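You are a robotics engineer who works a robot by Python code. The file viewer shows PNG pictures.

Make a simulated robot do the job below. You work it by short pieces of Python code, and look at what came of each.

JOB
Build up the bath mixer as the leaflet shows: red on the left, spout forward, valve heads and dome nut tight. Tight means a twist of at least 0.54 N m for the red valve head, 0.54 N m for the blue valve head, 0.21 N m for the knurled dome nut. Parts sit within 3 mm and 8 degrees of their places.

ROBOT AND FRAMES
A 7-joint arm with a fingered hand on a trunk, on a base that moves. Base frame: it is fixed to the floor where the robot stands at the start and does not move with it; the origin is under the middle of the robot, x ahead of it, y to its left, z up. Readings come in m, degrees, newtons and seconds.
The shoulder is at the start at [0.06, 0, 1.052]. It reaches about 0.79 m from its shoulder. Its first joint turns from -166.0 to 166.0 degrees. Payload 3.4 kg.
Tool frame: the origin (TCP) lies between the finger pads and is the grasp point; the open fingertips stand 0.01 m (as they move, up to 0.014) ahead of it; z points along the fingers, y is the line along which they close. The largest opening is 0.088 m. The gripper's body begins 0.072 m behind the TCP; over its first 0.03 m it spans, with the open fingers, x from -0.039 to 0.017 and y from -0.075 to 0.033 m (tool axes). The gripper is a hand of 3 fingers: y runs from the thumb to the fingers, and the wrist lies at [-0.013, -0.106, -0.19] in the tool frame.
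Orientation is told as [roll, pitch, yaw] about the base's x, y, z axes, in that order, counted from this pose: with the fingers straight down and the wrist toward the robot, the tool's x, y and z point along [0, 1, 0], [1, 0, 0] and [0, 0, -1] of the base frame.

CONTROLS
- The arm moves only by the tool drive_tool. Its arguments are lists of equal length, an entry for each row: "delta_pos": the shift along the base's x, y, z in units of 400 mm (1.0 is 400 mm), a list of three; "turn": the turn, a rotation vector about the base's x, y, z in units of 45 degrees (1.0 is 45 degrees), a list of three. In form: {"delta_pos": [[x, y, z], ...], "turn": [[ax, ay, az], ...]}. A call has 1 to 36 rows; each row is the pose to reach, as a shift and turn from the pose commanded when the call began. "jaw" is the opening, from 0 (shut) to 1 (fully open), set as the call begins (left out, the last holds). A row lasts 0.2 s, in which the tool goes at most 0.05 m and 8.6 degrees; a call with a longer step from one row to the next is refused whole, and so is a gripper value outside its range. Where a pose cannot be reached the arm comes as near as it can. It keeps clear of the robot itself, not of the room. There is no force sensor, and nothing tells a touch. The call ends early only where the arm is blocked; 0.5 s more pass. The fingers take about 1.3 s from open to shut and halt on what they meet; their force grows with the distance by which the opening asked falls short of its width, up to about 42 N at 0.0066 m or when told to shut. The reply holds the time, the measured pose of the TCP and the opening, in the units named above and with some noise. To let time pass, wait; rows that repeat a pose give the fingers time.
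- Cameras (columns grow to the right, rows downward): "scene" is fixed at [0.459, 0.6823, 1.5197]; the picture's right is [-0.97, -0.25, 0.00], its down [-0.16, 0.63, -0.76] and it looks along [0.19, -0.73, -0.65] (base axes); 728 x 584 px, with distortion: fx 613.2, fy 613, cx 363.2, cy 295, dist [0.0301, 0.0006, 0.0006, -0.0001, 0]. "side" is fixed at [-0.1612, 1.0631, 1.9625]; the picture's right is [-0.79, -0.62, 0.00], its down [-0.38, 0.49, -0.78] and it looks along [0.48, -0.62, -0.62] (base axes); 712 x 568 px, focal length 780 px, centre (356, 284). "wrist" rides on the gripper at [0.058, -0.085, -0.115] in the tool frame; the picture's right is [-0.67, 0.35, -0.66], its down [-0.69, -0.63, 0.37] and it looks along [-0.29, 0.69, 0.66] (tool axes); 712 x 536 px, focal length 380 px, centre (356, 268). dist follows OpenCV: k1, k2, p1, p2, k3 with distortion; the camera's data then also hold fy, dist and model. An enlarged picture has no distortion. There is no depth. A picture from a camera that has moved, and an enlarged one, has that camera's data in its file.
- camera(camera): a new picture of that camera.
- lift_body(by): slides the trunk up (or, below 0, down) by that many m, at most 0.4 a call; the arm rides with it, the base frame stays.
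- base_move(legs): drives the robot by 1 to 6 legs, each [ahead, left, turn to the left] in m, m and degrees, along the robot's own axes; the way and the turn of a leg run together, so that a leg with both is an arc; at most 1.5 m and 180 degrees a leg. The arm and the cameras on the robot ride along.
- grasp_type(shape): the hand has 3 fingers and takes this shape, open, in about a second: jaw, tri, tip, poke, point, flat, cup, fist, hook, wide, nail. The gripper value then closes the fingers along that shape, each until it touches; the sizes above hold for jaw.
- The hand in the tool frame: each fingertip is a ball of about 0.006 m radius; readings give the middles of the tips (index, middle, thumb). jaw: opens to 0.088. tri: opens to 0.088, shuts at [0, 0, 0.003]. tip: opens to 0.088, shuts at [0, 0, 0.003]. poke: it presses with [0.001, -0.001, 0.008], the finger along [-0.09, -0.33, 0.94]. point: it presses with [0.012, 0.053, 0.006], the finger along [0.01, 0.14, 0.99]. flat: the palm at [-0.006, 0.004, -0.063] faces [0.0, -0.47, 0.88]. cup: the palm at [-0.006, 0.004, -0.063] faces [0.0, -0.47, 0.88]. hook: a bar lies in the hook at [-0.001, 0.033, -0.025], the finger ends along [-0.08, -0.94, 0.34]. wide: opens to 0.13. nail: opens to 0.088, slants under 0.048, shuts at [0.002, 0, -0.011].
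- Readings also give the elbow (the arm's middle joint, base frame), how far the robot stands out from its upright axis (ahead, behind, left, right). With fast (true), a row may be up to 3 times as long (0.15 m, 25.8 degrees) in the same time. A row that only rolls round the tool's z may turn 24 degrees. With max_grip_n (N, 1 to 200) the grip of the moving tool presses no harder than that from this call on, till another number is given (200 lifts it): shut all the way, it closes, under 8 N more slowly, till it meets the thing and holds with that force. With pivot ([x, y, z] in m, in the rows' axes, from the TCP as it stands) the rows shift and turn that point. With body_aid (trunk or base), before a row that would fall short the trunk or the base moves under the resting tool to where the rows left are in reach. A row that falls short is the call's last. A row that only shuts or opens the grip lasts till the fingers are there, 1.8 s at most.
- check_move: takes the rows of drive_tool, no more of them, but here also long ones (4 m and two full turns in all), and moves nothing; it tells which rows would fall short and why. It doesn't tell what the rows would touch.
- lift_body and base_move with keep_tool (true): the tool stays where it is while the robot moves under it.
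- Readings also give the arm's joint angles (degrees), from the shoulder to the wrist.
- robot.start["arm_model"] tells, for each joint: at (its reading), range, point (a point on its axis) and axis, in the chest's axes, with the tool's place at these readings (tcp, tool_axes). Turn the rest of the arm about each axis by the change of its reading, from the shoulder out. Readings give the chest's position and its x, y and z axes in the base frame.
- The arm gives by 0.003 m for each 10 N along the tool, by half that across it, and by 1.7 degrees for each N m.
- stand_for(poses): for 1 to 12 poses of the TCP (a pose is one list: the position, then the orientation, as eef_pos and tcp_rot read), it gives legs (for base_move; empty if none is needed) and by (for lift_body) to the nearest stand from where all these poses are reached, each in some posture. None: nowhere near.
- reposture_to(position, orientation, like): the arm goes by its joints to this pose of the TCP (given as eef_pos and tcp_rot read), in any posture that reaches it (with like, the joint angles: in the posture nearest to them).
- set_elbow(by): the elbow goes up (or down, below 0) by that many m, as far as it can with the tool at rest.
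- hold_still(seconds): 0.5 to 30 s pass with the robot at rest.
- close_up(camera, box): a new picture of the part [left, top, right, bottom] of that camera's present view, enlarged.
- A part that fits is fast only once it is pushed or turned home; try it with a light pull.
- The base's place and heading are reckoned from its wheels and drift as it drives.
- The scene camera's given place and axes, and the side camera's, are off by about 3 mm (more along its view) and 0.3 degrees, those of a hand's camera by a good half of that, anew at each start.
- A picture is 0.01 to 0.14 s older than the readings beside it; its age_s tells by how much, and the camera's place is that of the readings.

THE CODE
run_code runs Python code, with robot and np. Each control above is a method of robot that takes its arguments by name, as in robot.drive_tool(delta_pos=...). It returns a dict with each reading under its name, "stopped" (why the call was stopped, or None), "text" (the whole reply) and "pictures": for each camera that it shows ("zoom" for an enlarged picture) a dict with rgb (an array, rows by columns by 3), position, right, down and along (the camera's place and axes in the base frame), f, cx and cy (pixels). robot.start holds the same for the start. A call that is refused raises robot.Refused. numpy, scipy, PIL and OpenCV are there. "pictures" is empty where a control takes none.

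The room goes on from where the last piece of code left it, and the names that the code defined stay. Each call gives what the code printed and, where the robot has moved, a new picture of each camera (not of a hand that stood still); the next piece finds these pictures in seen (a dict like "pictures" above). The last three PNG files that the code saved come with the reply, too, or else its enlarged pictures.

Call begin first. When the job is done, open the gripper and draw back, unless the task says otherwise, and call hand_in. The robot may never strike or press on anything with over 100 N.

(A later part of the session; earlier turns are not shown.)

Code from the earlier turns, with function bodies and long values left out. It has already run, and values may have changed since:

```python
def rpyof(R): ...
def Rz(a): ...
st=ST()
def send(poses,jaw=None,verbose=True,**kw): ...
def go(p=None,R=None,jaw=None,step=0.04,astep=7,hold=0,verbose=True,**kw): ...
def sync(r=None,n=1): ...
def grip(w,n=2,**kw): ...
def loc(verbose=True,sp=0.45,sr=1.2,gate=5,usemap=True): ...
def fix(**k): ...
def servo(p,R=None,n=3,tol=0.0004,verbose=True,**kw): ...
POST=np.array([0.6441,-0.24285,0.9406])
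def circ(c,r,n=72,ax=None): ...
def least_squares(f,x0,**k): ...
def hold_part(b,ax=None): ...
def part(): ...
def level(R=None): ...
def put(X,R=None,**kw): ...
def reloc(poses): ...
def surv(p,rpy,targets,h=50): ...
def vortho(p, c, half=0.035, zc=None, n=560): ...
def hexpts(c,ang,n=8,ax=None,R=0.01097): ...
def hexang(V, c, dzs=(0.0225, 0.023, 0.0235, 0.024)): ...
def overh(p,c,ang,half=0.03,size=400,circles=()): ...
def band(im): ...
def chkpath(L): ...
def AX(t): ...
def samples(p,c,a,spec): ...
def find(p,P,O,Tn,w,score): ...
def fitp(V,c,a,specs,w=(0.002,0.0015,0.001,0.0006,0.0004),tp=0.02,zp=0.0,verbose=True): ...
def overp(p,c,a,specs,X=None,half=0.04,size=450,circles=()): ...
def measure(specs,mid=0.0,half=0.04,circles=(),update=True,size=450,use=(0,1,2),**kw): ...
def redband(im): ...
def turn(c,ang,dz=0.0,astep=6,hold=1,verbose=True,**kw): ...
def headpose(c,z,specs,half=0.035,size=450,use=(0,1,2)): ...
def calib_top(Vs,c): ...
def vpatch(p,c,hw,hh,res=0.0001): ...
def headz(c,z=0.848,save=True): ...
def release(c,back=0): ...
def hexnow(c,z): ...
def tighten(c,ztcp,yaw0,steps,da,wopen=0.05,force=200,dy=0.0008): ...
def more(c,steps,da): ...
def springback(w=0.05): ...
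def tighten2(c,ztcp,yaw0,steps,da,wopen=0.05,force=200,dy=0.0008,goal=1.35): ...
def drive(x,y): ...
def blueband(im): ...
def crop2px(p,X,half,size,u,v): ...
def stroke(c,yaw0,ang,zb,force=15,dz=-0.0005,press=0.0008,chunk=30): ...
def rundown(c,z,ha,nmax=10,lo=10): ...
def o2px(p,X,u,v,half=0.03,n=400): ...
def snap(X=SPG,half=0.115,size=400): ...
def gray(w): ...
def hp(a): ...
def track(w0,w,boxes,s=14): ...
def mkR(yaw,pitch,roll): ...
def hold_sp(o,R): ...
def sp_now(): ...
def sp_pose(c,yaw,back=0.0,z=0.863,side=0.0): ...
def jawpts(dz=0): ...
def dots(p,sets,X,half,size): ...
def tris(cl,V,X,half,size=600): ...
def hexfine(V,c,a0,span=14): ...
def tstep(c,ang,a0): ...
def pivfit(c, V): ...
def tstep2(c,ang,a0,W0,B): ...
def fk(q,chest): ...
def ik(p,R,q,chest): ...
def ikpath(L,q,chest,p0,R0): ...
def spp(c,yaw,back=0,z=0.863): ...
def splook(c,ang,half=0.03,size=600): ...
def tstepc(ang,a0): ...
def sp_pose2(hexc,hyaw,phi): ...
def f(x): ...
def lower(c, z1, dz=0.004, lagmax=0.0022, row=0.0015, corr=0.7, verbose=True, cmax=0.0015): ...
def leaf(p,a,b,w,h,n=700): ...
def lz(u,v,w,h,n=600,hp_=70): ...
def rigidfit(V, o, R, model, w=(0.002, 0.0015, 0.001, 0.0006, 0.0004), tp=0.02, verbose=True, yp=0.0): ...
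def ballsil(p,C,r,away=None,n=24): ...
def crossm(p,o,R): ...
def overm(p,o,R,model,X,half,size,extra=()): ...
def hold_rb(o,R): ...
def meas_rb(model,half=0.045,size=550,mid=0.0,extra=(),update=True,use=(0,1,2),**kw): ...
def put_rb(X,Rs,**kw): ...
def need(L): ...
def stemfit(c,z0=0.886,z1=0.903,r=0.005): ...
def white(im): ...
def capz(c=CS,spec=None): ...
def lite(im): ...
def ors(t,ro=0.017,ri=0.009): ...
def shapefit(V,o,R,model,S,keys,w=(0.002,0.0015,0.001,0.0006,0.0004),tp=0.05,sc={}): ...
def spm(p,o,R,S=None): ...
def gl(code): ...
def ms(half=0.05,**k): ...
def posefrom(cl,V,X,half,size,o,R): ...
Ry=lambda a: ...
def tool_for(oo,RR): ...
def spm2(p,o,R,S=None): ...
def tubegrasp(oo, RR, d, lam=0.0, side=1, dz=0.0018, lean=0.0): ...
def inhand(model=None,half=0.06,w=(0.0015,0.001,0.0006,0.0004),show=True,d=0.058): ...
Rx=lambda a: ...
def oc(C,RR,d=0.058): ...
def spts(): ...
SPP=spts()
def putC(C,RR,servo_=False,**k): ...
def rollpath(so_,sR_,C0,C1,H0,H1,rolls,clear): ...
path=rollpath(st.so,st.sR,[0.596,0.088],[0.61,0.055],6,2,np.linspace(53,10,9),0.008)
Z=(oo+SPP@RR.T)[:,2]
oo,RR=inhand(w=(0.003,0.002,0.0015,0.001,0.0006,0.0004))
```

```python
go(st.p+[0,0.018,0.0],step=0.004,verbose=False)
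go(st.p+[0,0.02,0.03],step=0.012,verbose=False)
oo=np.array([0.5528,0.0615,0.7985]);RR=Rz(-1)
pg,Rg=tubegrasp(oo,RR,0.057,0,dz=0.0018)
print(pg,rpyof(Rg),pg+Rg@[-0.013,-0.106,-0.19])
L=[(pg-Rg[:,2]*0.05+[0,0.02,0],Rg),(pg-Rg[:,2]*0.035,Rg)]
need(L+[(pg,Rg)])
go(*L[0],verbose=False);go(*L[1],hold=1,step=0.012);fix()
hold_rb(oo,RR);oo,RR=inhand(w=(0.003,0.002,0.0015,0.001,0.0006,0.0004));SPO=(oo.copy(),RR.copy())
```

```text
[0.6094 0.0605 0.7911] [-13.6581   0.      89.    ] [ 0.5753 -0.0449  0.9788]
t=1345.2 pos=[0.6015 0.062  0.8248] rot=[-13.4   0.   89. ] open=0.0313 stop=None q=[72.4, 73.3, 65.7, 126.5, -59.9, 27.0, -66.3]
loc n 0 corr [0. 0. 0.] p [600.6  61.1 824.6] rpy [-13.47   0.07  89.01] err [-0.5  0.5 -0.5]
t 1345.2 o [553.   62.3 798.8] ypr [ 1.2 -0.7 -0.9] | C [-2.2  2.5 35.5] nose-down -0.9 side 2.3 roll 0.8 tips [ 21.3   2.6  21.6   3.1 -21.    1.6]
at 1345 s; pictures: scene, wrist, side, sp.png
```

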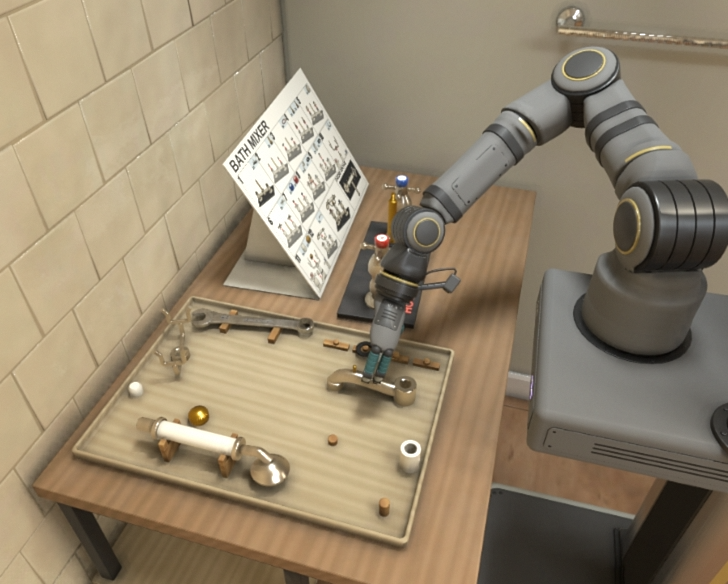

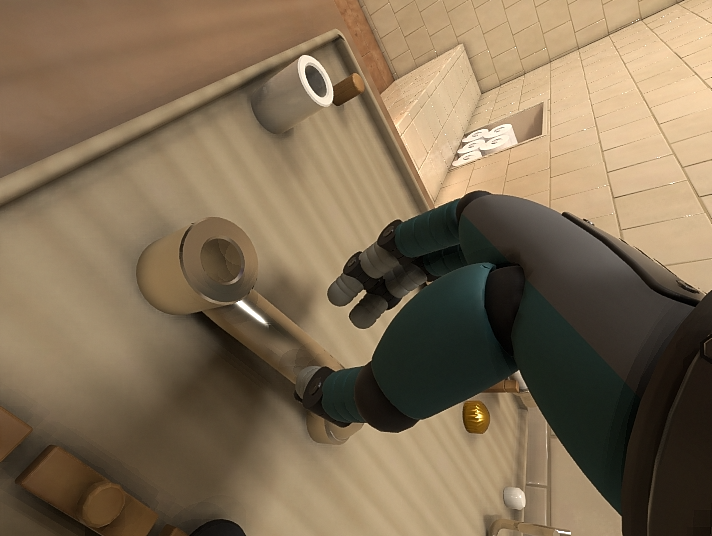

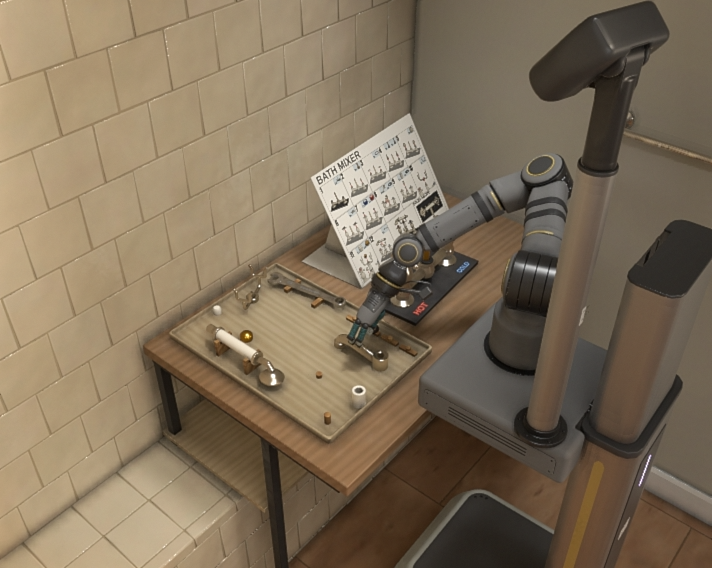

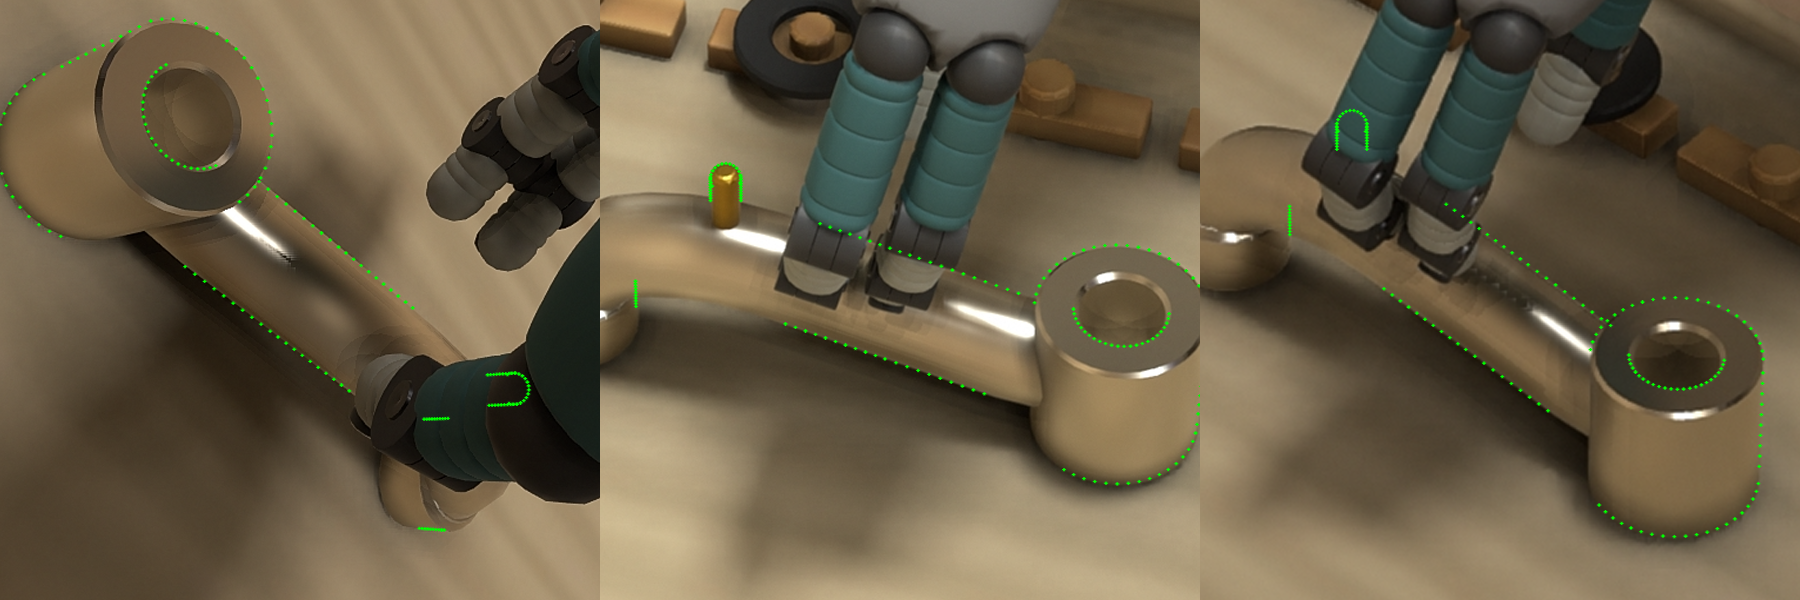

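```python
oo=np.array([0.553,0.0623,0.7985]);RR=Rz(1.0)
pg,Rg=tubegrasp(oo,RR,0.057,0,dz=0.0019)
so_=Rg.T@(oo-pg);sR_=Rg.T@RR
def tf(o_,Rs,so_=None,sR_=None):
    so_=st.so if so_ is None else so_;sR_=st.sR if sR_ is None else sR_
    Rt=Rs@sR_.T;return np.array(o_)-Rt@so_,Rt
way=[([0.61,0.062,0.815],1),([0.68,0.07,0.815],-20),([0.70,0.07,0.815],-55),([0.70,0.07,0.815],-90),([0.69,0.06,0.815],-125),([0.66,0.03,0.83],-155),([0.62,0.0,0.98],-170),([0.587,-0.245,0.98],-177.9),([0.587,-0.245,0.862],-177.9)]
P=[tf(oc(C,Rz(h),0.057),Rz(h),so_,sR_) for C,h in way]
print(chkpath([(pg,Rg)]+P))
ikpath([(pg,Rg)]+P,np.array(st.last['joint angles']),np.array(st.last['chest position']),st.p,st.R)
print('post top in tool',P[-1][1].T@(POST-P[-1][0]),'cam',P[-1][0]+P[-1][1]@[0.058,-0.085,-0.115],'wrist',P[-1][0]+P[-1][1]@[-0.013,-0.106,-0.19])
go(pg-Rg[:,2]*0.01,Rg,step=0.008,verbose=False);servo(pg,Rg,step=0.004)
hold_rb(oo,RR);oo,RR=inhand()
```

```text
(22, 'every row is in reach')
[0.61  0.063 0.791] [ 69.  78.  61. 122. -62.  26. -70.] e 0.0000 elbow [ 0.39 -0.23  1.14]
[0.61  0.062 0.817] [ 71.  76.  65. 124. -60.  29. -69.] e 0.0000 elbow [ 0.38 -0.23  1.15]
[0.68  0.07  0.817] [ 53.  63.  55. 116. -62.  10. -39.] e 0.0000 elbow [ 0.43 -0.18  1.2 ]
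[0.7   0.07  0.817] [  1.  39.   7. 120. -15. -18. -21.] e 0.0000 elbow [0.46 0.   1.28]
[0.7   0.07  0.817] [-43.  45. -27. 117.  46. -11. -24.] e 0.0000 elbow [0.43 0.13 1.27]
[0.69  0.06  0.817] [-79.  85. -70. 106.  64.  36.  21.] e 0.0000 elbow [0.35 0.25 1.11]
[0.66  0.03  0.832] [-76.  91. -77. 102.  56.  59.  48.] e 0.0000 elbow [0.36 0.25 1.09]
[0.62  0.    0.982] [-78.  80. -96. 109.  43.  77.  47.] e 0.0000 elbow [0.35 0.24 1.15]
[ 0.587 -0.245  0.982] [-42.  72. -92. 111.  46.  56.  24.] e 0.0000 elbow [0.47 0.14 1.18]
[ 0.587 -0.245  0.864] [-38.  81. -76. 111.  56.  44.  29.] e 0.0000 elbow [0.49 0.13 1.14]
post top in tool [ 0.037  -0.0001 -0.088 ] cam [ 0.6678 -0.157   0.9619] wrist [ 0.6158 -0.1379  1.0515]
servo 2 [610.4  64.1 791.7] [-13.68   0.16  90.56] open 0.0313 q [68.1, 79.4, 61.0, 120.9, -63.7, 26.4, -68.6]
t 1349.0 o [553.2  61.9 798.2] ypr [ 1.2 -0.7 -0.9] | C [-0.5 -1.2  1.9] nose-down -0.6 side 0.8 roll 0.8 tips [ 21.3   2.6  21.6   3.1 -21.    1.6]
at 1349 s; pictures: scene, wrist, side, sp.png
```

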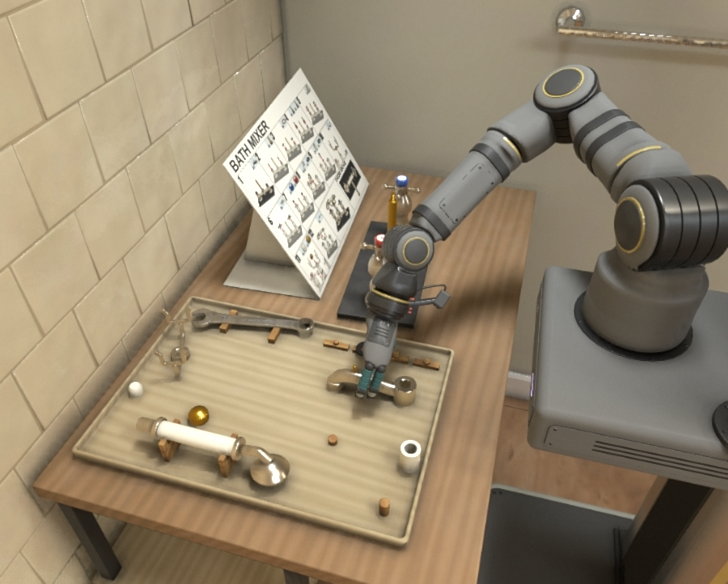

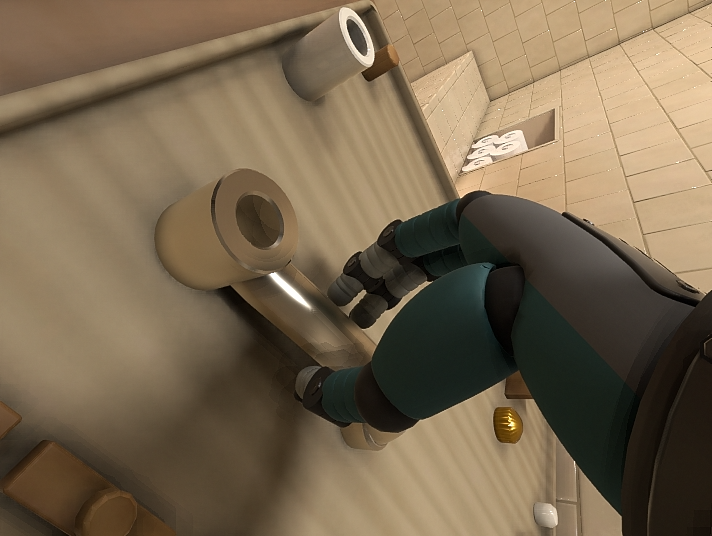

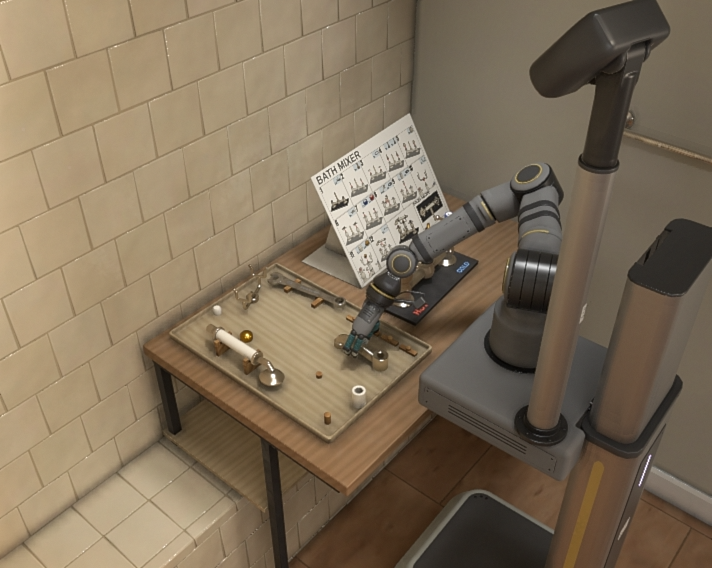

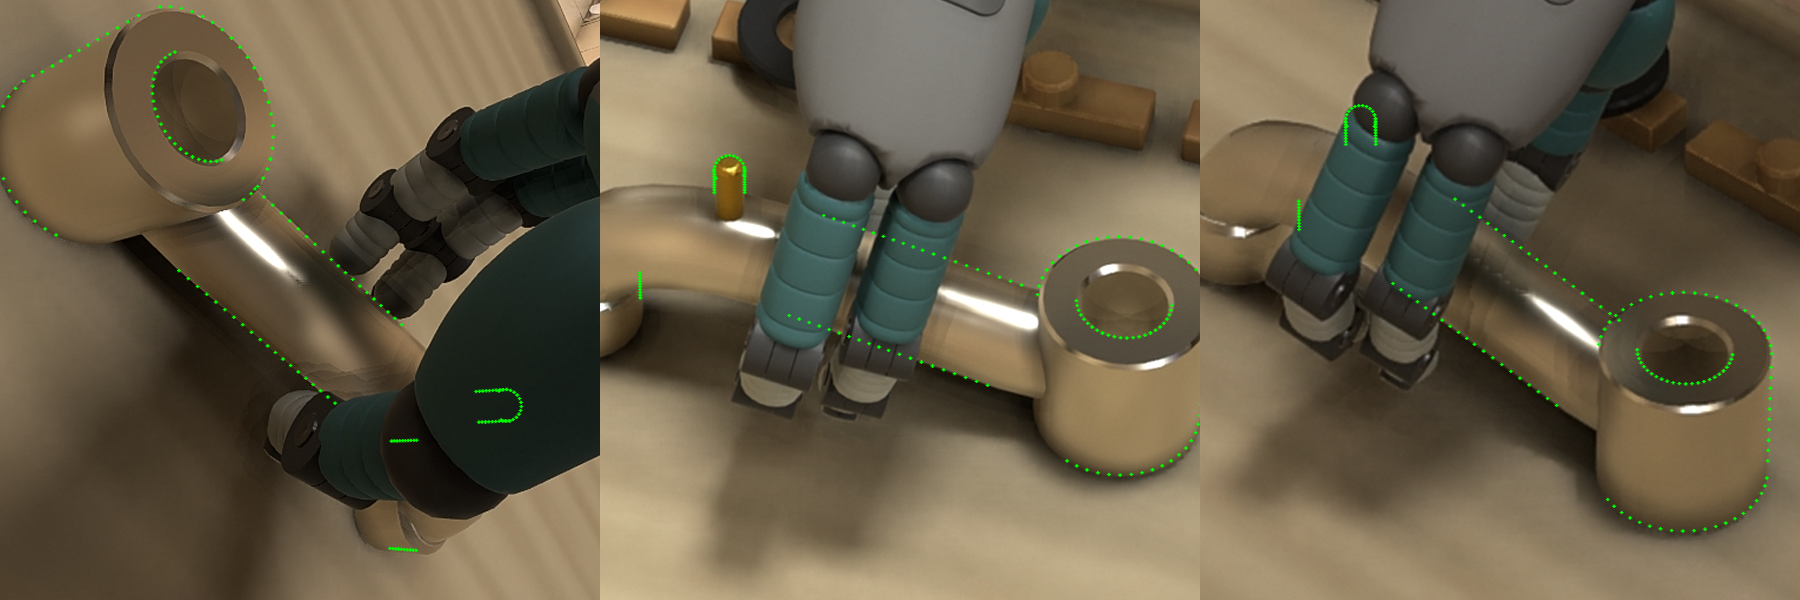

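```python
go(st.p+st.R[:,1]*(-0.0008),verbose=False)
r=grip(0.011,n=3,max_grip_n=5);loc(verbose=False);inhand(show=False)
r=send([(st.p,st.R)],verbose=False,max_grip_n=15);loc(verbose=False);inhand(show=False)
go(st.p+[0,0,0.008],step=0.003,hold=1,verbose=False);loc(verbose=False);inhand(show=False)
P=[tf(oc(C,Rz(h),0.057),Rz(h)) for C,h in way]
need(P[:4])
for k in range(4): go(*P[k],step=0.012,astep=5)
loc();oo,RR=inhand(w=(0.002,0.0015,0.001,0.0006,0.0004))
```

```text
t 1350.9 o [553.   62.3 797.8] ypr [ 1.  -0.8 -0.8] | C [-1.1  0.5  1.6] nose-down -0.8 side 0.5 roll 0.7 tips [ 13.3   2.9  14.5   3.6 -15.8   2.9]
t 1351.6 o [553.1  62.5 798. ] ypr [ 1.1 -0.7 -1.1] | C [-0.9  0.8  0.9] nose-down -0.7 side 0.7 roll 1.0 tips [ 13.7   3.3  14.5   3.6 -13.4   2.2]
t 1352.7 o [552.7  62.1 806.6] ypr [ 1.1 -0.5  0.3] | C [-1.4  1.2  1.4] nose-down -0.6 side 0.3 roll -0.5 tips [ 13.7   3.3  13.6   3.5 -13.4   2.2]
t=1353.5 pos=[0.61   0.0608 0.8153] rot=[-13.1   0.3  90.6] open=0.0175 stop=None q=[70.6, 76.9, 64.8, 122.8, -60.8, 29.4, -68.6]
t=1355.2 pos=[0.6806 0.0685 0.816 ] rot=[-12.8   0.7  69.9] open=0.0175 stop=None q=[53.1, 64.4, 55.0, 115.0, -61.9, 11.5, -39.5]
t=1357.8 pos=[0.6979 0.0705 0.8154] rot=[-12.9   0.2  35. ] open=0.0168 stop=None q=[2.5, 40.5, 8.7, 119.8, -14.9, -17.9, -21.5]
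t=1359.7 pos=[0.6997 0.0713 0.816 ] rot=[-13.    0.3  -0.5] open=0.0168 stop=None q=[-41.0, 45.2, -25.4, 116.7, 44.8, -11.2, -23.2]
loc n 9 corr [-0.4  0.7 -1.1] p [697.5  71.5 814.8] rpy [-12.87   0.48  -0.49] err [-1.3  0.8 -1.5]
t 1359.7 o [694.8 128.2 823.7] ypr [-87.4  -0.1  -0.9] | C [-1.2 -0.2  0.2] nose-down -0.9 side 3.1 roll 0.4 tips [ 12.7   3.2  13.6   3.5 -13.5   1.8]
at 1360 s; pictures: scene, wrist, side, sp.png
```

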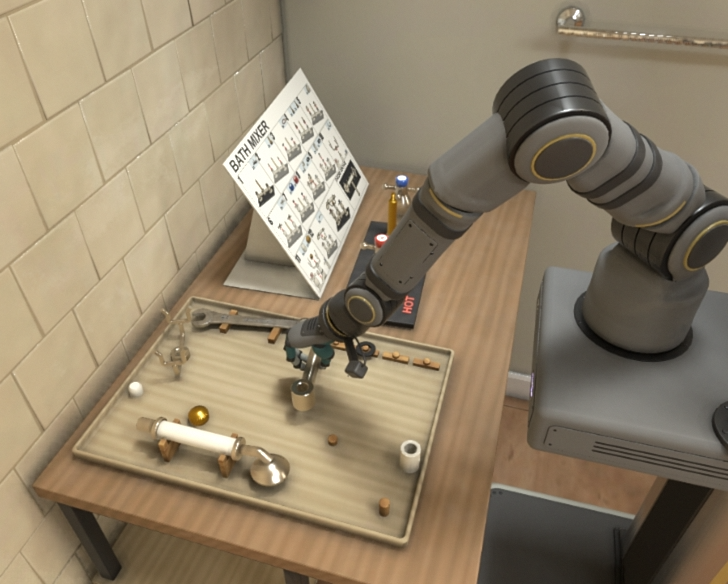

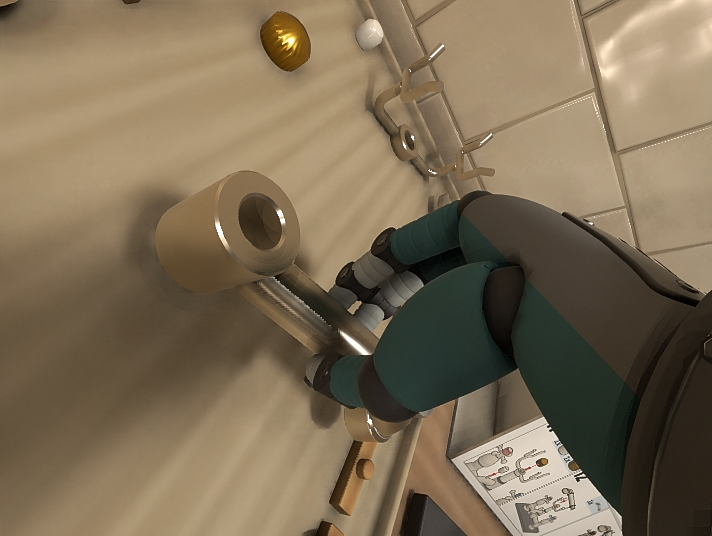

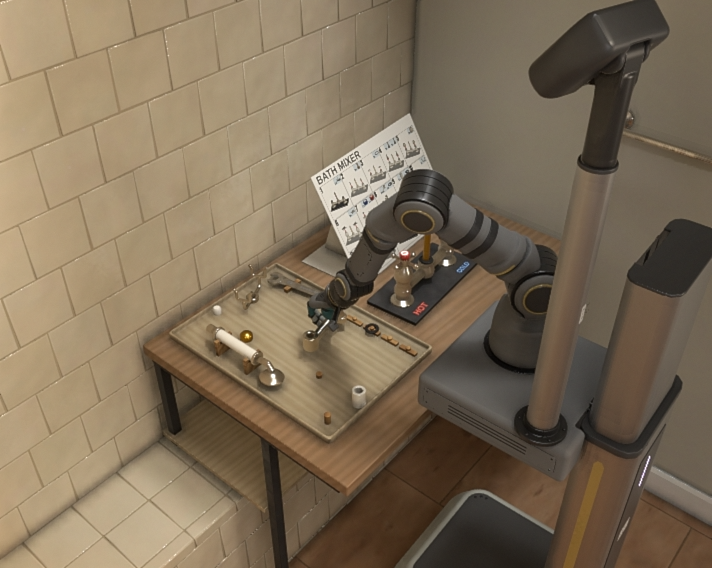

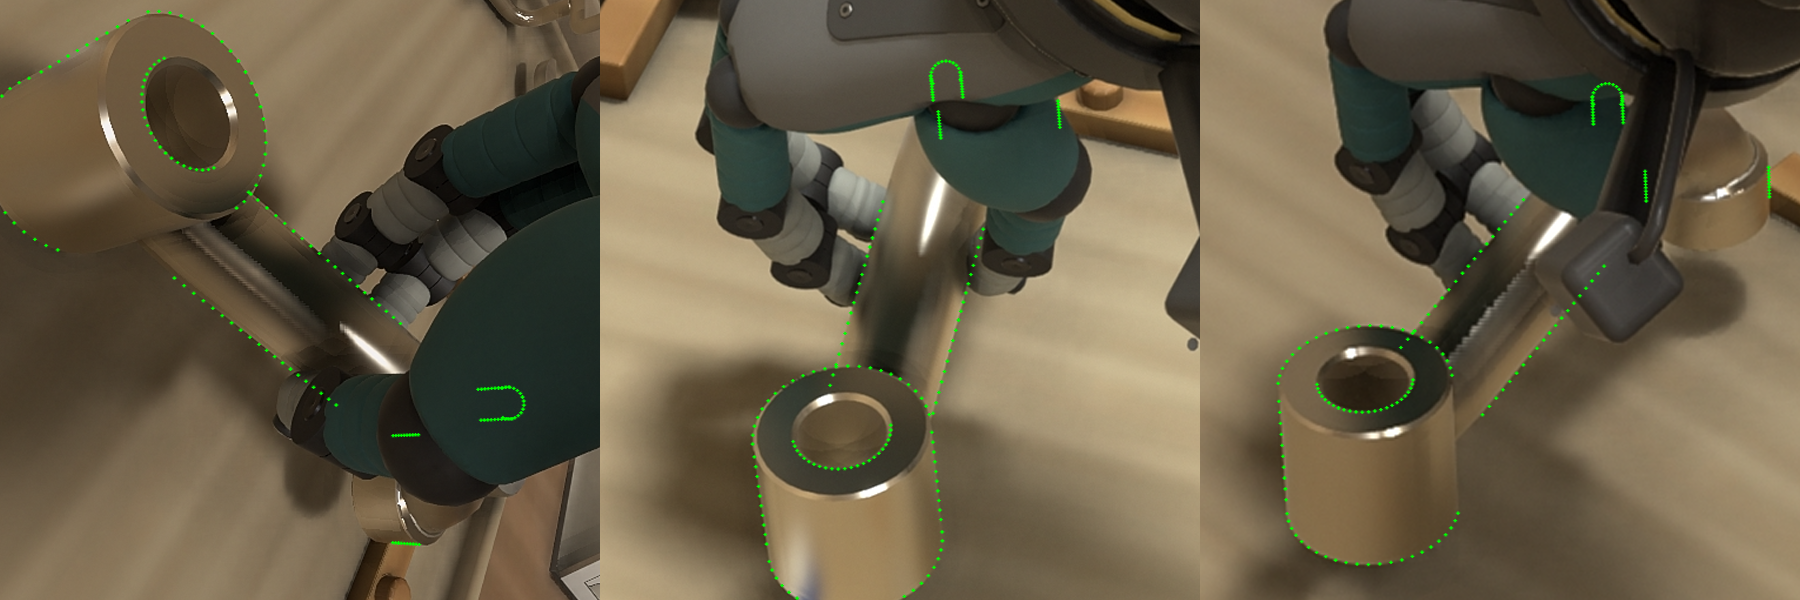

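```python
way=[([0.69,0.07,0.812],-125),([0.65,0.065,0.81],-155),([0.615,0.06,0.795],-178)]
P=[tf(oc(C,Rz(h),0.057),Rz(h)) for C,h in way]
need(P)
for k in range(3): go(*P[k],step=0.012,astep=5)
fix();oo,RR=inhand(w=(0.002,0.0015,0.001,0.0006,0.0004));Z=(oo+SPP@RR.T)[:,2];print('lowest',Z[1::7].min(),Z[2::7].min())
```

```text
t=1362.4 pos=[0.6917 0.0716 0.8119] rot=[-12.9  -0.5 -37.9] open=0.0161 stop=None q=[-78.3, 85.4, -68.5, 103.6, 59.2, 36.8, 28.9]
t=1364.0 pos=[0.6513 0.0647 0.8091] rot=[-12.3  -0.8 -68.1] open=0.0161 stop=None q=[-78.7, 92.0, -72.9, 98.6, 54.0, 60.0, 59.7]
t=1365.4 pos=[0.6142 0.0588 0.794 ] rot=[-12.6  -0.7 -90.9] open=0.0167 stop=None q=[-75.8, 94.4, -71.8, 95.6, 55.1, 73.4, 77.6]
loc n 0 corr [0. 0. 0.] p [613.1  59.1 794.3] rpy [-12.63  -0.65 -90.9 ] err [-2.1 -0.6 -0.9]
t 1365.4 o [670.2  61.1 803.7] ypr [-177.     2.7   -0. ] | C [0.2 1.  2.3] nose-down 1.7 side 3.9 roll 0.9 tips [ 14.    3.1  13.7   3.2 -13.6   1.8]
lowest 0.7689501900286155 0.7638263368620191
at 1365 s; pictures: scene, wrist, side, sp.png
```

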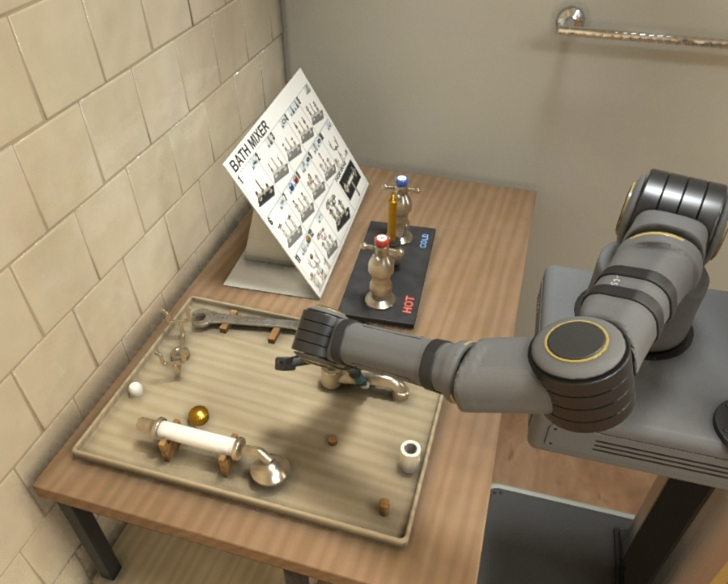

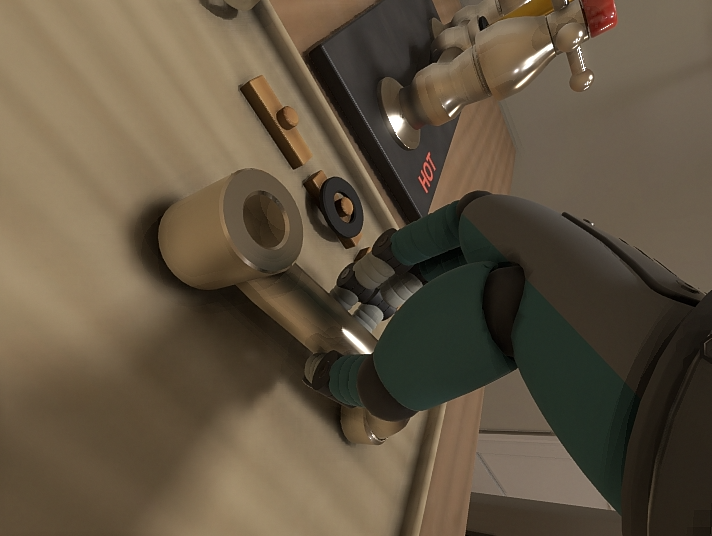

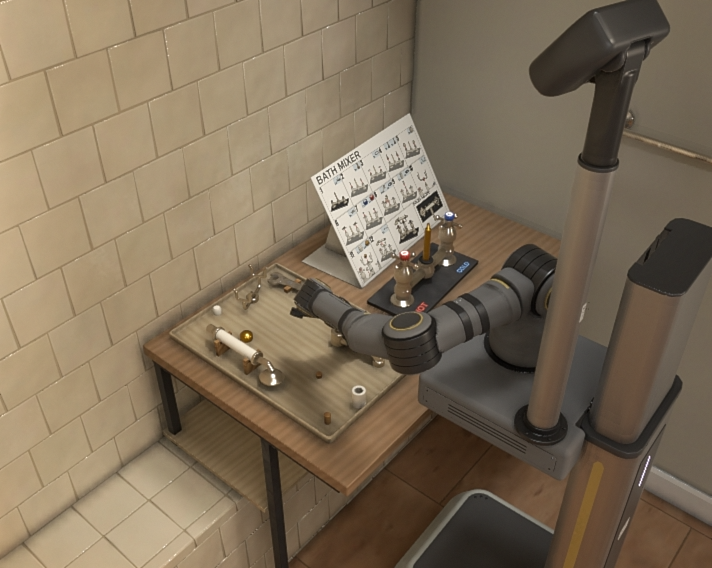

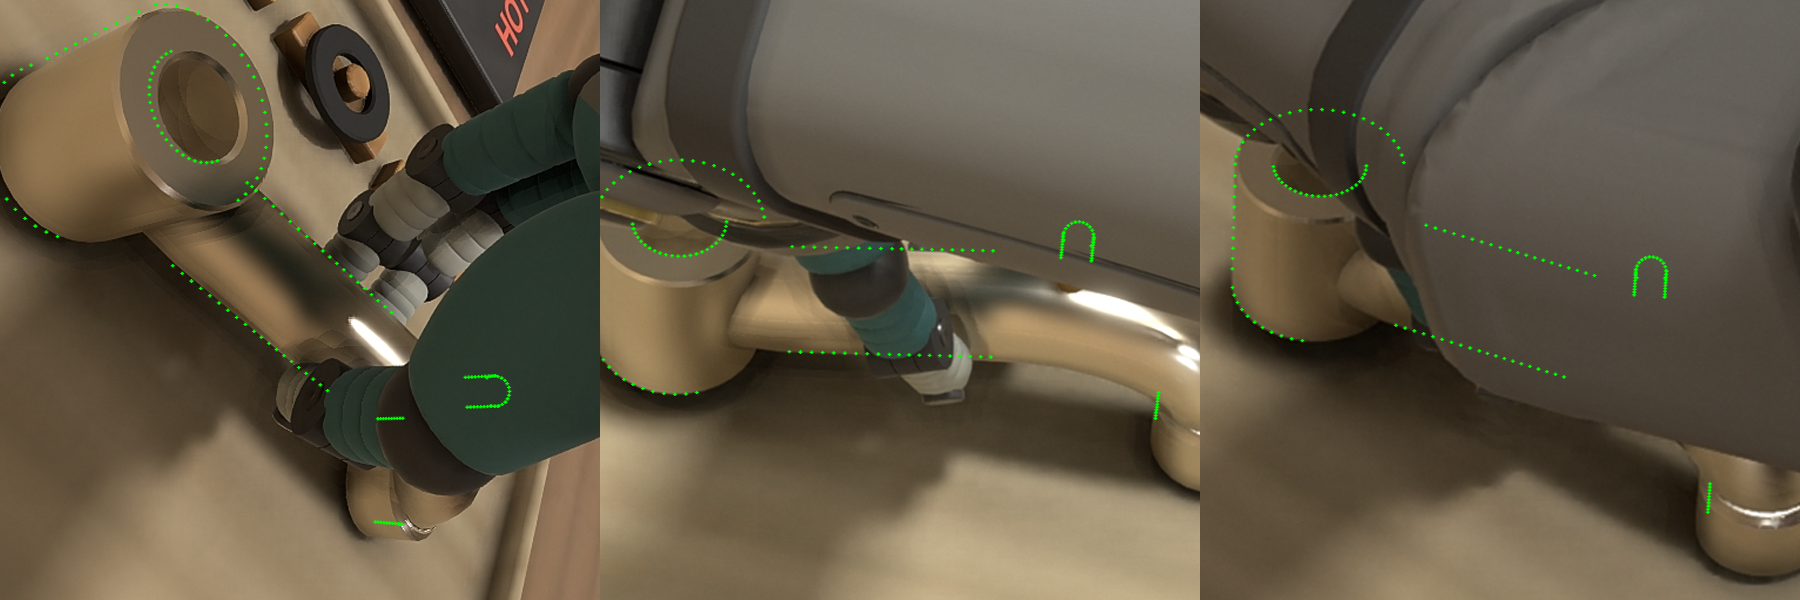

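```python
go(st.p-[0,0,0.004],step=0.0015,hold=1,verbose=False)
grip(0.031,n=4)
go(st.p-st.R[:,2]*0.03,step=0.008,hold=1)
print(st.last['elbow'])
r=robot.set_elbow(by=0.14);print(r['text'][:600]);sync(r)
go(hold=1);fix()
hold_rb([0.6705,0.061,0.7985],Rz(-177));oo,RR=inhand(w=(0.003,0.002,0.0015,0.001,0.0006,0.0004))
```

```text
t=1369.6 pos=[0.6229 0.0598 0.8222] rot=[-12.7  -0.7 -90.8] open=0.0311 stop=None q=[-75.3, 91.7, -74.2, 95.7, 52.4, 75.2, 76.4]
[0.3625, 0.2409, 1.0935]
time_s: 1371.1
eef_pos: [0.6233, 0.0601, 0.822]
tcp_rot: [-12.6, -0.7, -90.7]
opening: 0.0311
shape: tri
fingertips: [[0.0079, 0.0208, 0.0036], [-0.0068, 0.0209, 0.0026], [-0.0011, -0.0221, 0.0027]]
joint angles: [-49.9, 57.0, -33.1, 95.8, -2.2, 59.6, 111.4]
elbow: [0.4281, 0.1692, 1.2273]
trunk travel left (down, up): [-0.58, 0.01]
robot x, y, heading: [0.2036, 0.001, -0.2]
stands out: [0.525, 0.25, 0.252, 0.253]
chest position: [0.204, 0.0032, 1.1086]
chest axes: [[1.0, -0.0033, 0.0002], [0.0033, 1.0, -0.001], [-0.0002, 0.001, 1.0]]
t=1371.6 pos=[0.6226 0.0598 0.8204] rot=[-12.7  -0.7 -90.8] open=0.0311 stop=None q=[-49.9, 57.2, -33.2, 95.7, -2.0, 59.7, 111.2]
loc n 1 corr [0. 0. 0.] p [621.2  59.9 820.3] rpy [-12.72  -0.69 -90.82] err [-2.1 -0.2 -1.7]
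t 1371.6 o [670.7  63.1 798.8] ypr [-177.8   -0.3    0.4] | C [-1.7 -1.1 31.3] nose-down -1.3 side 3.0 roll 0.3 tips [ 20.8   3.6  20.9   2.6 -22.1   2.7]
at 1372 s; pictures: scene, wrist, side, sp.png
```

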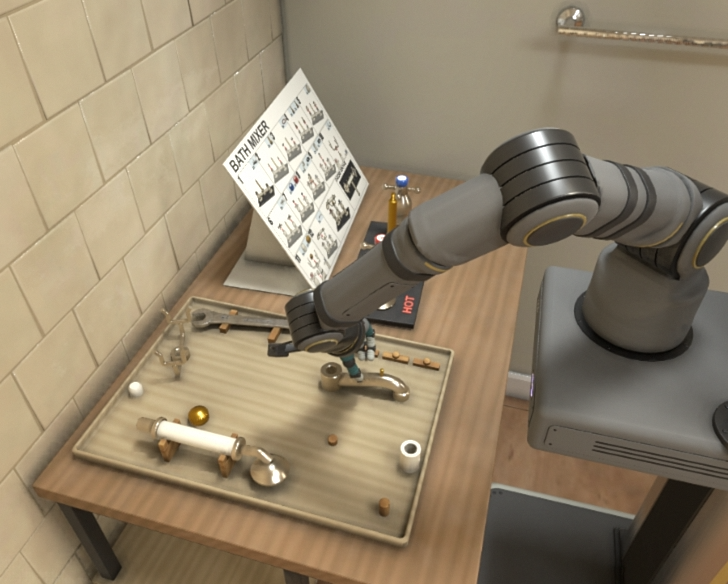

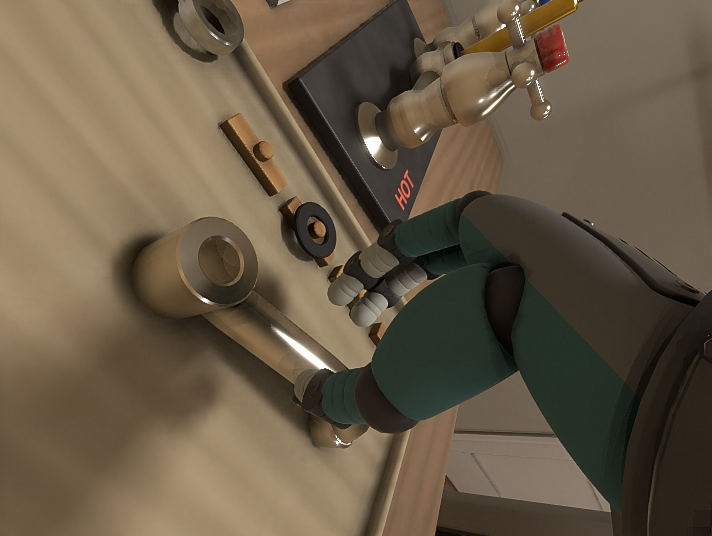

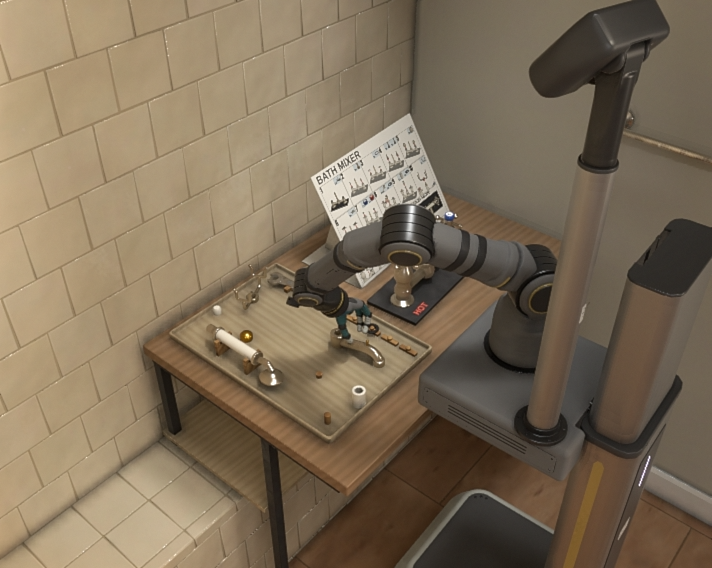

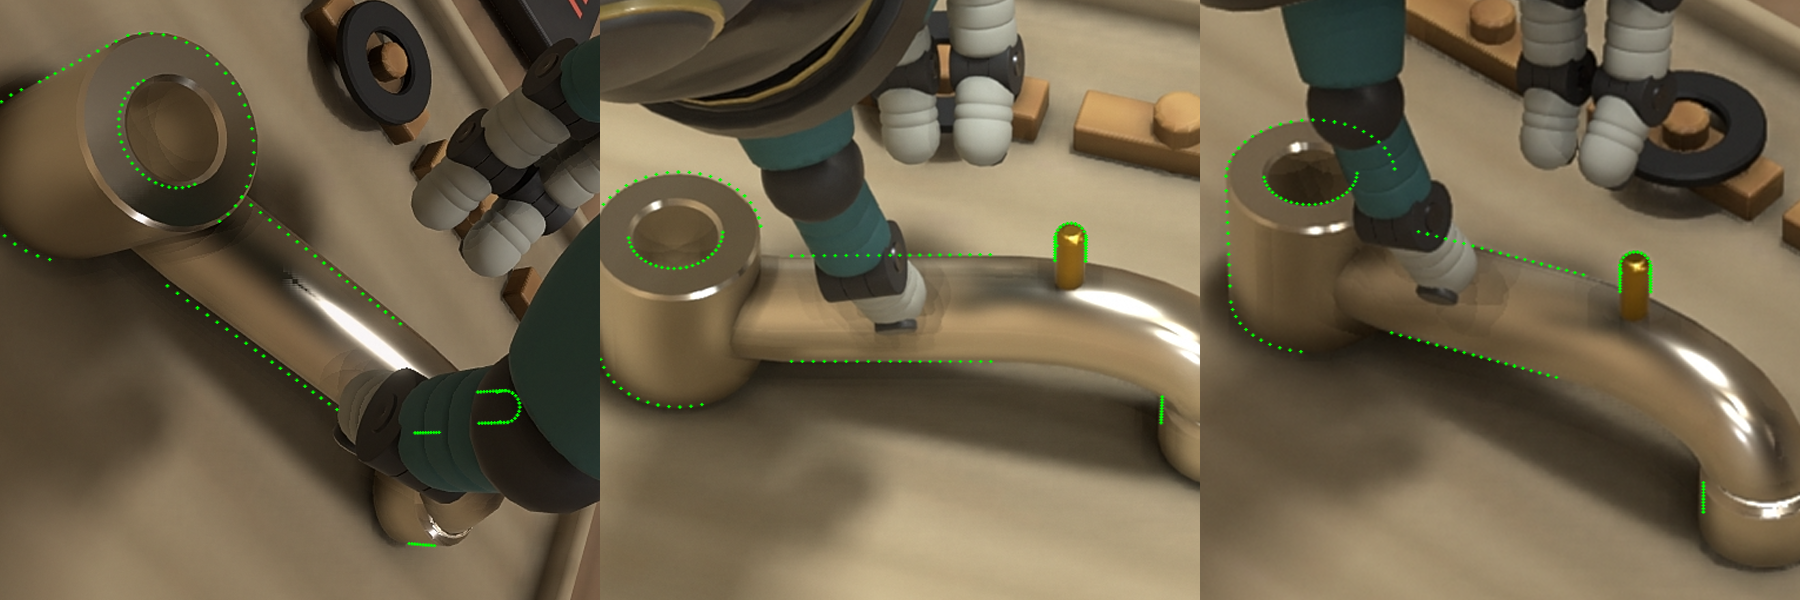

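```python
r=robot.set_elbow(by=0.05);print(r['elbow'],r['joint angles']);sync(r)
go(hold=1,verbose=False);fix()
oo=np.array([0.6707,0.0631,0.7985]);RR=Rz(-177.8)
pg,Rg=tubegrasp(oo,RR,0.057,0,dz=0.0019)
so_=Rg.T@(oo-pg);sR_=Rg.T@RR
way=[([0.614,0.06,0.9],-177.9),([0.60,-0.02,0.985],-177.9),([0.587,-0.245,0.985],-177.9),([0.587,-0.245,0.862],-177.9)]
P=[tf(oc(C,Rz(h),0.057),Rz(h),so_,sR_) for C,h in way]
print(chkpath([(pg,Rg)]+P))
ikpath([(pg,Rg)]+P,np.array(st.last['joint angles']),np.array(st.last['chest position']),st.p,st.R)
go(pg-Rg[:,2]*0.01,Rg,step=0.008,verbose=False);servo(pg,Rg,step=0.004)
hold_rb(oo,RR);oo,RR=inhand()
print('wrist only');hold_rb(oo,RR)
V=st.V;o3,R3=rigidfit(V[:1],oo,RR,spm2,tp=3,yp=3);print(np.round((o3-oo)*1e3,1))
o4,R4=rigidfit(V[1:],oo,RR,spm2,tp=3,yp=3);print(np.round((o4-oo)*1e3,1))
```

```text
[0.4489, 0.128, 1.2419] [-36.8, 52.2, -16.5, 95.7, -18.6, 61.5, 122.8]
loc n 1 corr [0. 0. 0.] p [621.3  59.8 820.3] rpy [-12.66  -0.68 -90.77] err [-1.2  0.   0. ]
(10, 'every row is in reach')
[0.614 0.061 0.791] [-37.  56. -16.  97. -19.  57. 123.] e 0.0000 elbow [0.46 0.13 1.23]
[0.614 0.06  0.902] [-39.  38. -18. 102. -21.  68. 118.] e 0.0000 elbow [0.42 0.11 1.3 ]
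[ 0.6   -0.02   0.987] [-35.  20. -25. 112. -28.  72. 108.] e 0.0000 elbow [0.37 0.06 1.34]
[ 0.587 -0.245  0.987] [-10.  23. -37. 111. -34.  50.  82.] e 0.0000 elbow [0.39 0.   1.34]
[ 0.587 -0.245  0.864] [ -8.  43. -33. 111. -32.  34.  93.] e 0.0000 elbow [0.46 0.01 1.28]
servo 2 [614.3  61.3 790.7] [-13.6   -0.03 -87.62] open 0.0311 q [-35.9, 55.5, -14.4, 96.2, -20.6, 57.2, 123.2]
t 1376.0 o [670.9  62.6 799.3] ypr [-178.3    0.2    0.3] | C [-1.1  0.4  0.8] nose-down 0.2 side -0.7 roll -0.3 tips [ 20.8   3.6  20.9   2.6 -22.1   2.7]
wrist only
rigid [671.19  62.2  799.17] ypr [-178.29   -1.24    0.24] n 131 med 0.112
[ 0.3 -0.4 -0.2]
rigid [670.98  62.78 798.56] ypr [-177.82   -0.24    0.28] n 301 med 0.113
[ 0.   0.2 -0.8]
at 1376 s; pictures: scene, wrist, side, sp.png
```

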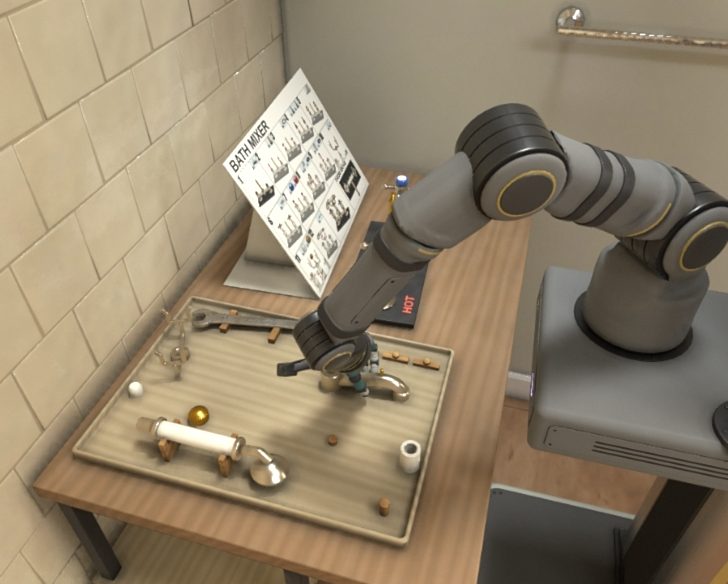

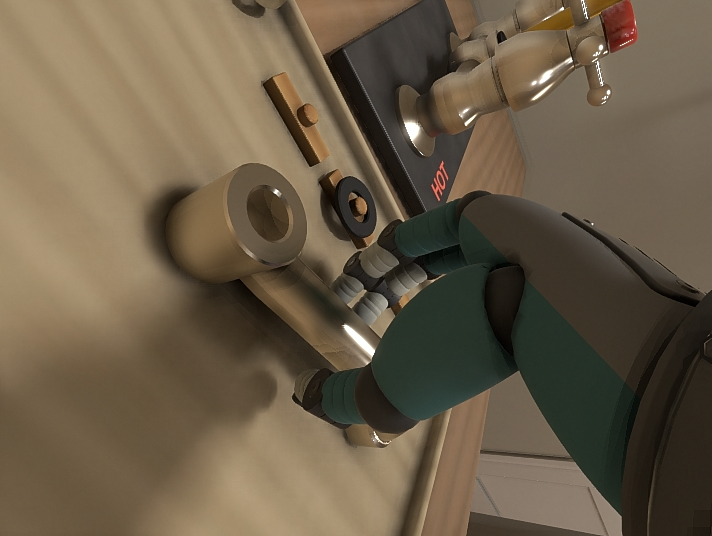

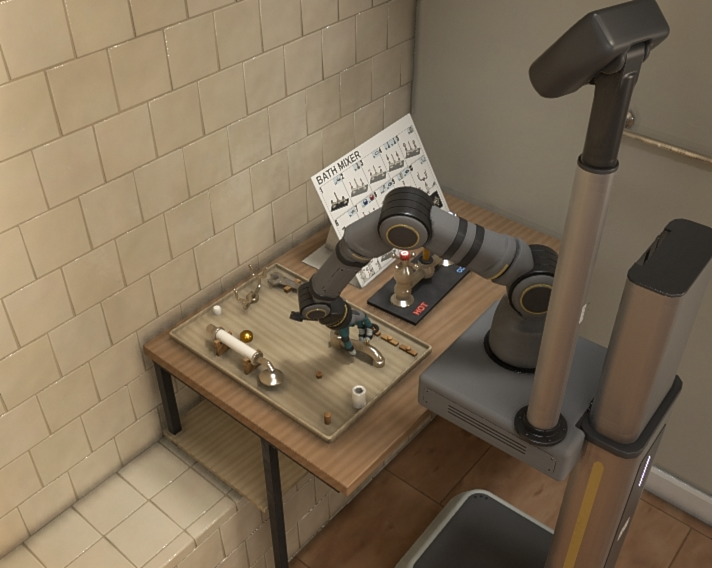

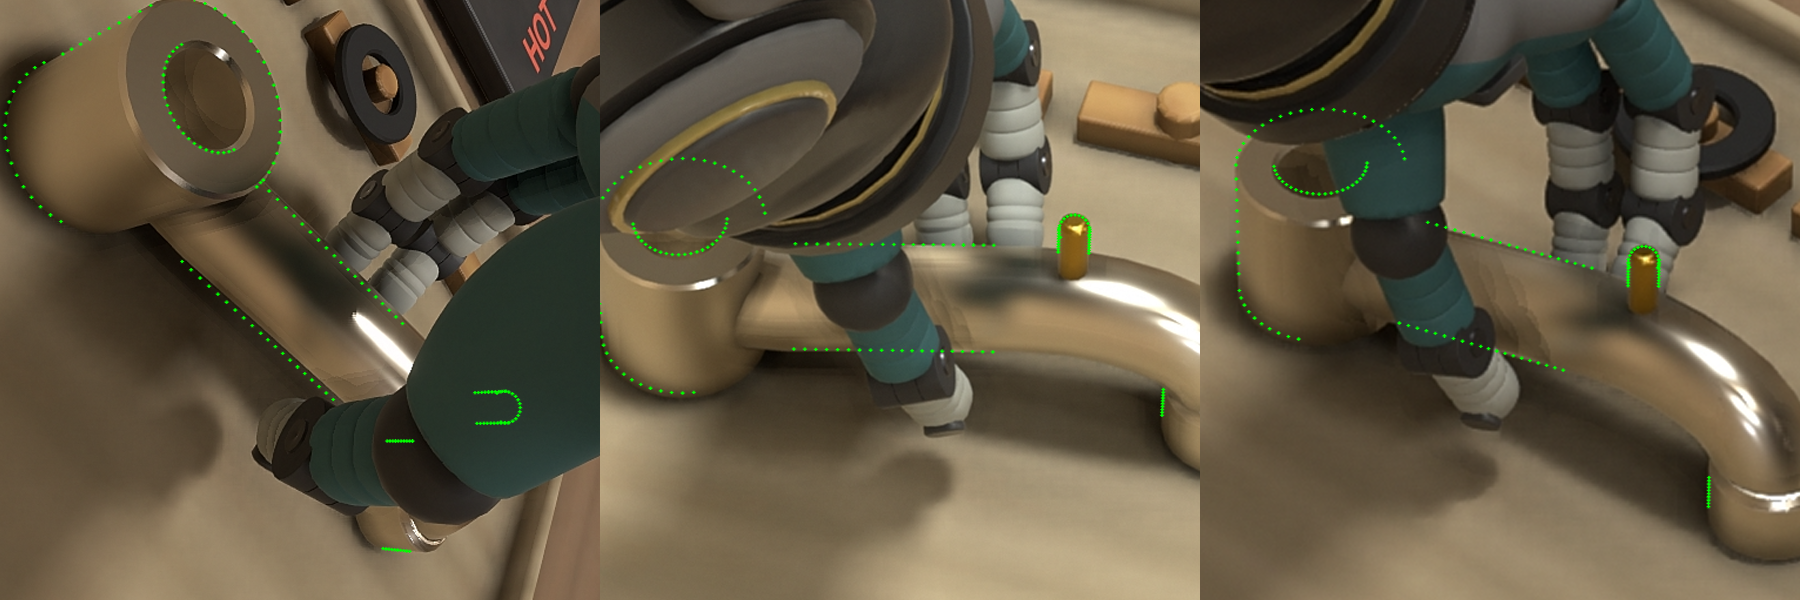

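```python
servo(st.p-st.R[:,2]*0.0011+st.R[:,1]*0.0006,n=2)
r=grip(0.011,n=3,max_grip_n=5);loc(verbose=False);inhand(show=False)
r=send([(st.p,st.R)],verbose=False,max_grip_n=15);loc(verbose=False);inhand(show=False)
go(st.p+[0,0,0.02],step=0.005,hold=1,verbose=False);loc(verbose=False);oo,RR=inhand()
```

```text
servo 1 [613.7  59.2 791.7] [-13.57  -0.01 -87.64] open 0.0311 q [-35.8, 55.2, -14.5, 96.4, -20.7, 57.2, 123.0]
t 1378.5 o [670.6  62.9 799.9] ypr [-178.2    0.6    0.3] | C [-0.7 -1.7  1.3] nose-down 0.5 side -0.6 roll -0.3 tips [ 13.8   3.   13.9   3.7 -16.3   2.2]
t 1379.3 o [670.9  62.4 799.5] ypr [-178.3    0.1    0. ] | C [-1.2 -0.8  1.1] nose-down -0.1 side -0.6 roll -0.0 tips [ 12.8   2.7  13.2   2.9 -15.4   1.8]
t 1380.4 o [671.6  62.4 819.8] ypr [-177.9    0.5    0.1] | C [-0.9 -1.   1.5] nose-down 0.4 side -0.3 roll -0.0 tips [ 12.8   2.7  13.2   2.9 -15.4   1.8]
at 1380 s; pictures: scene, wrist, side, sp.png
```

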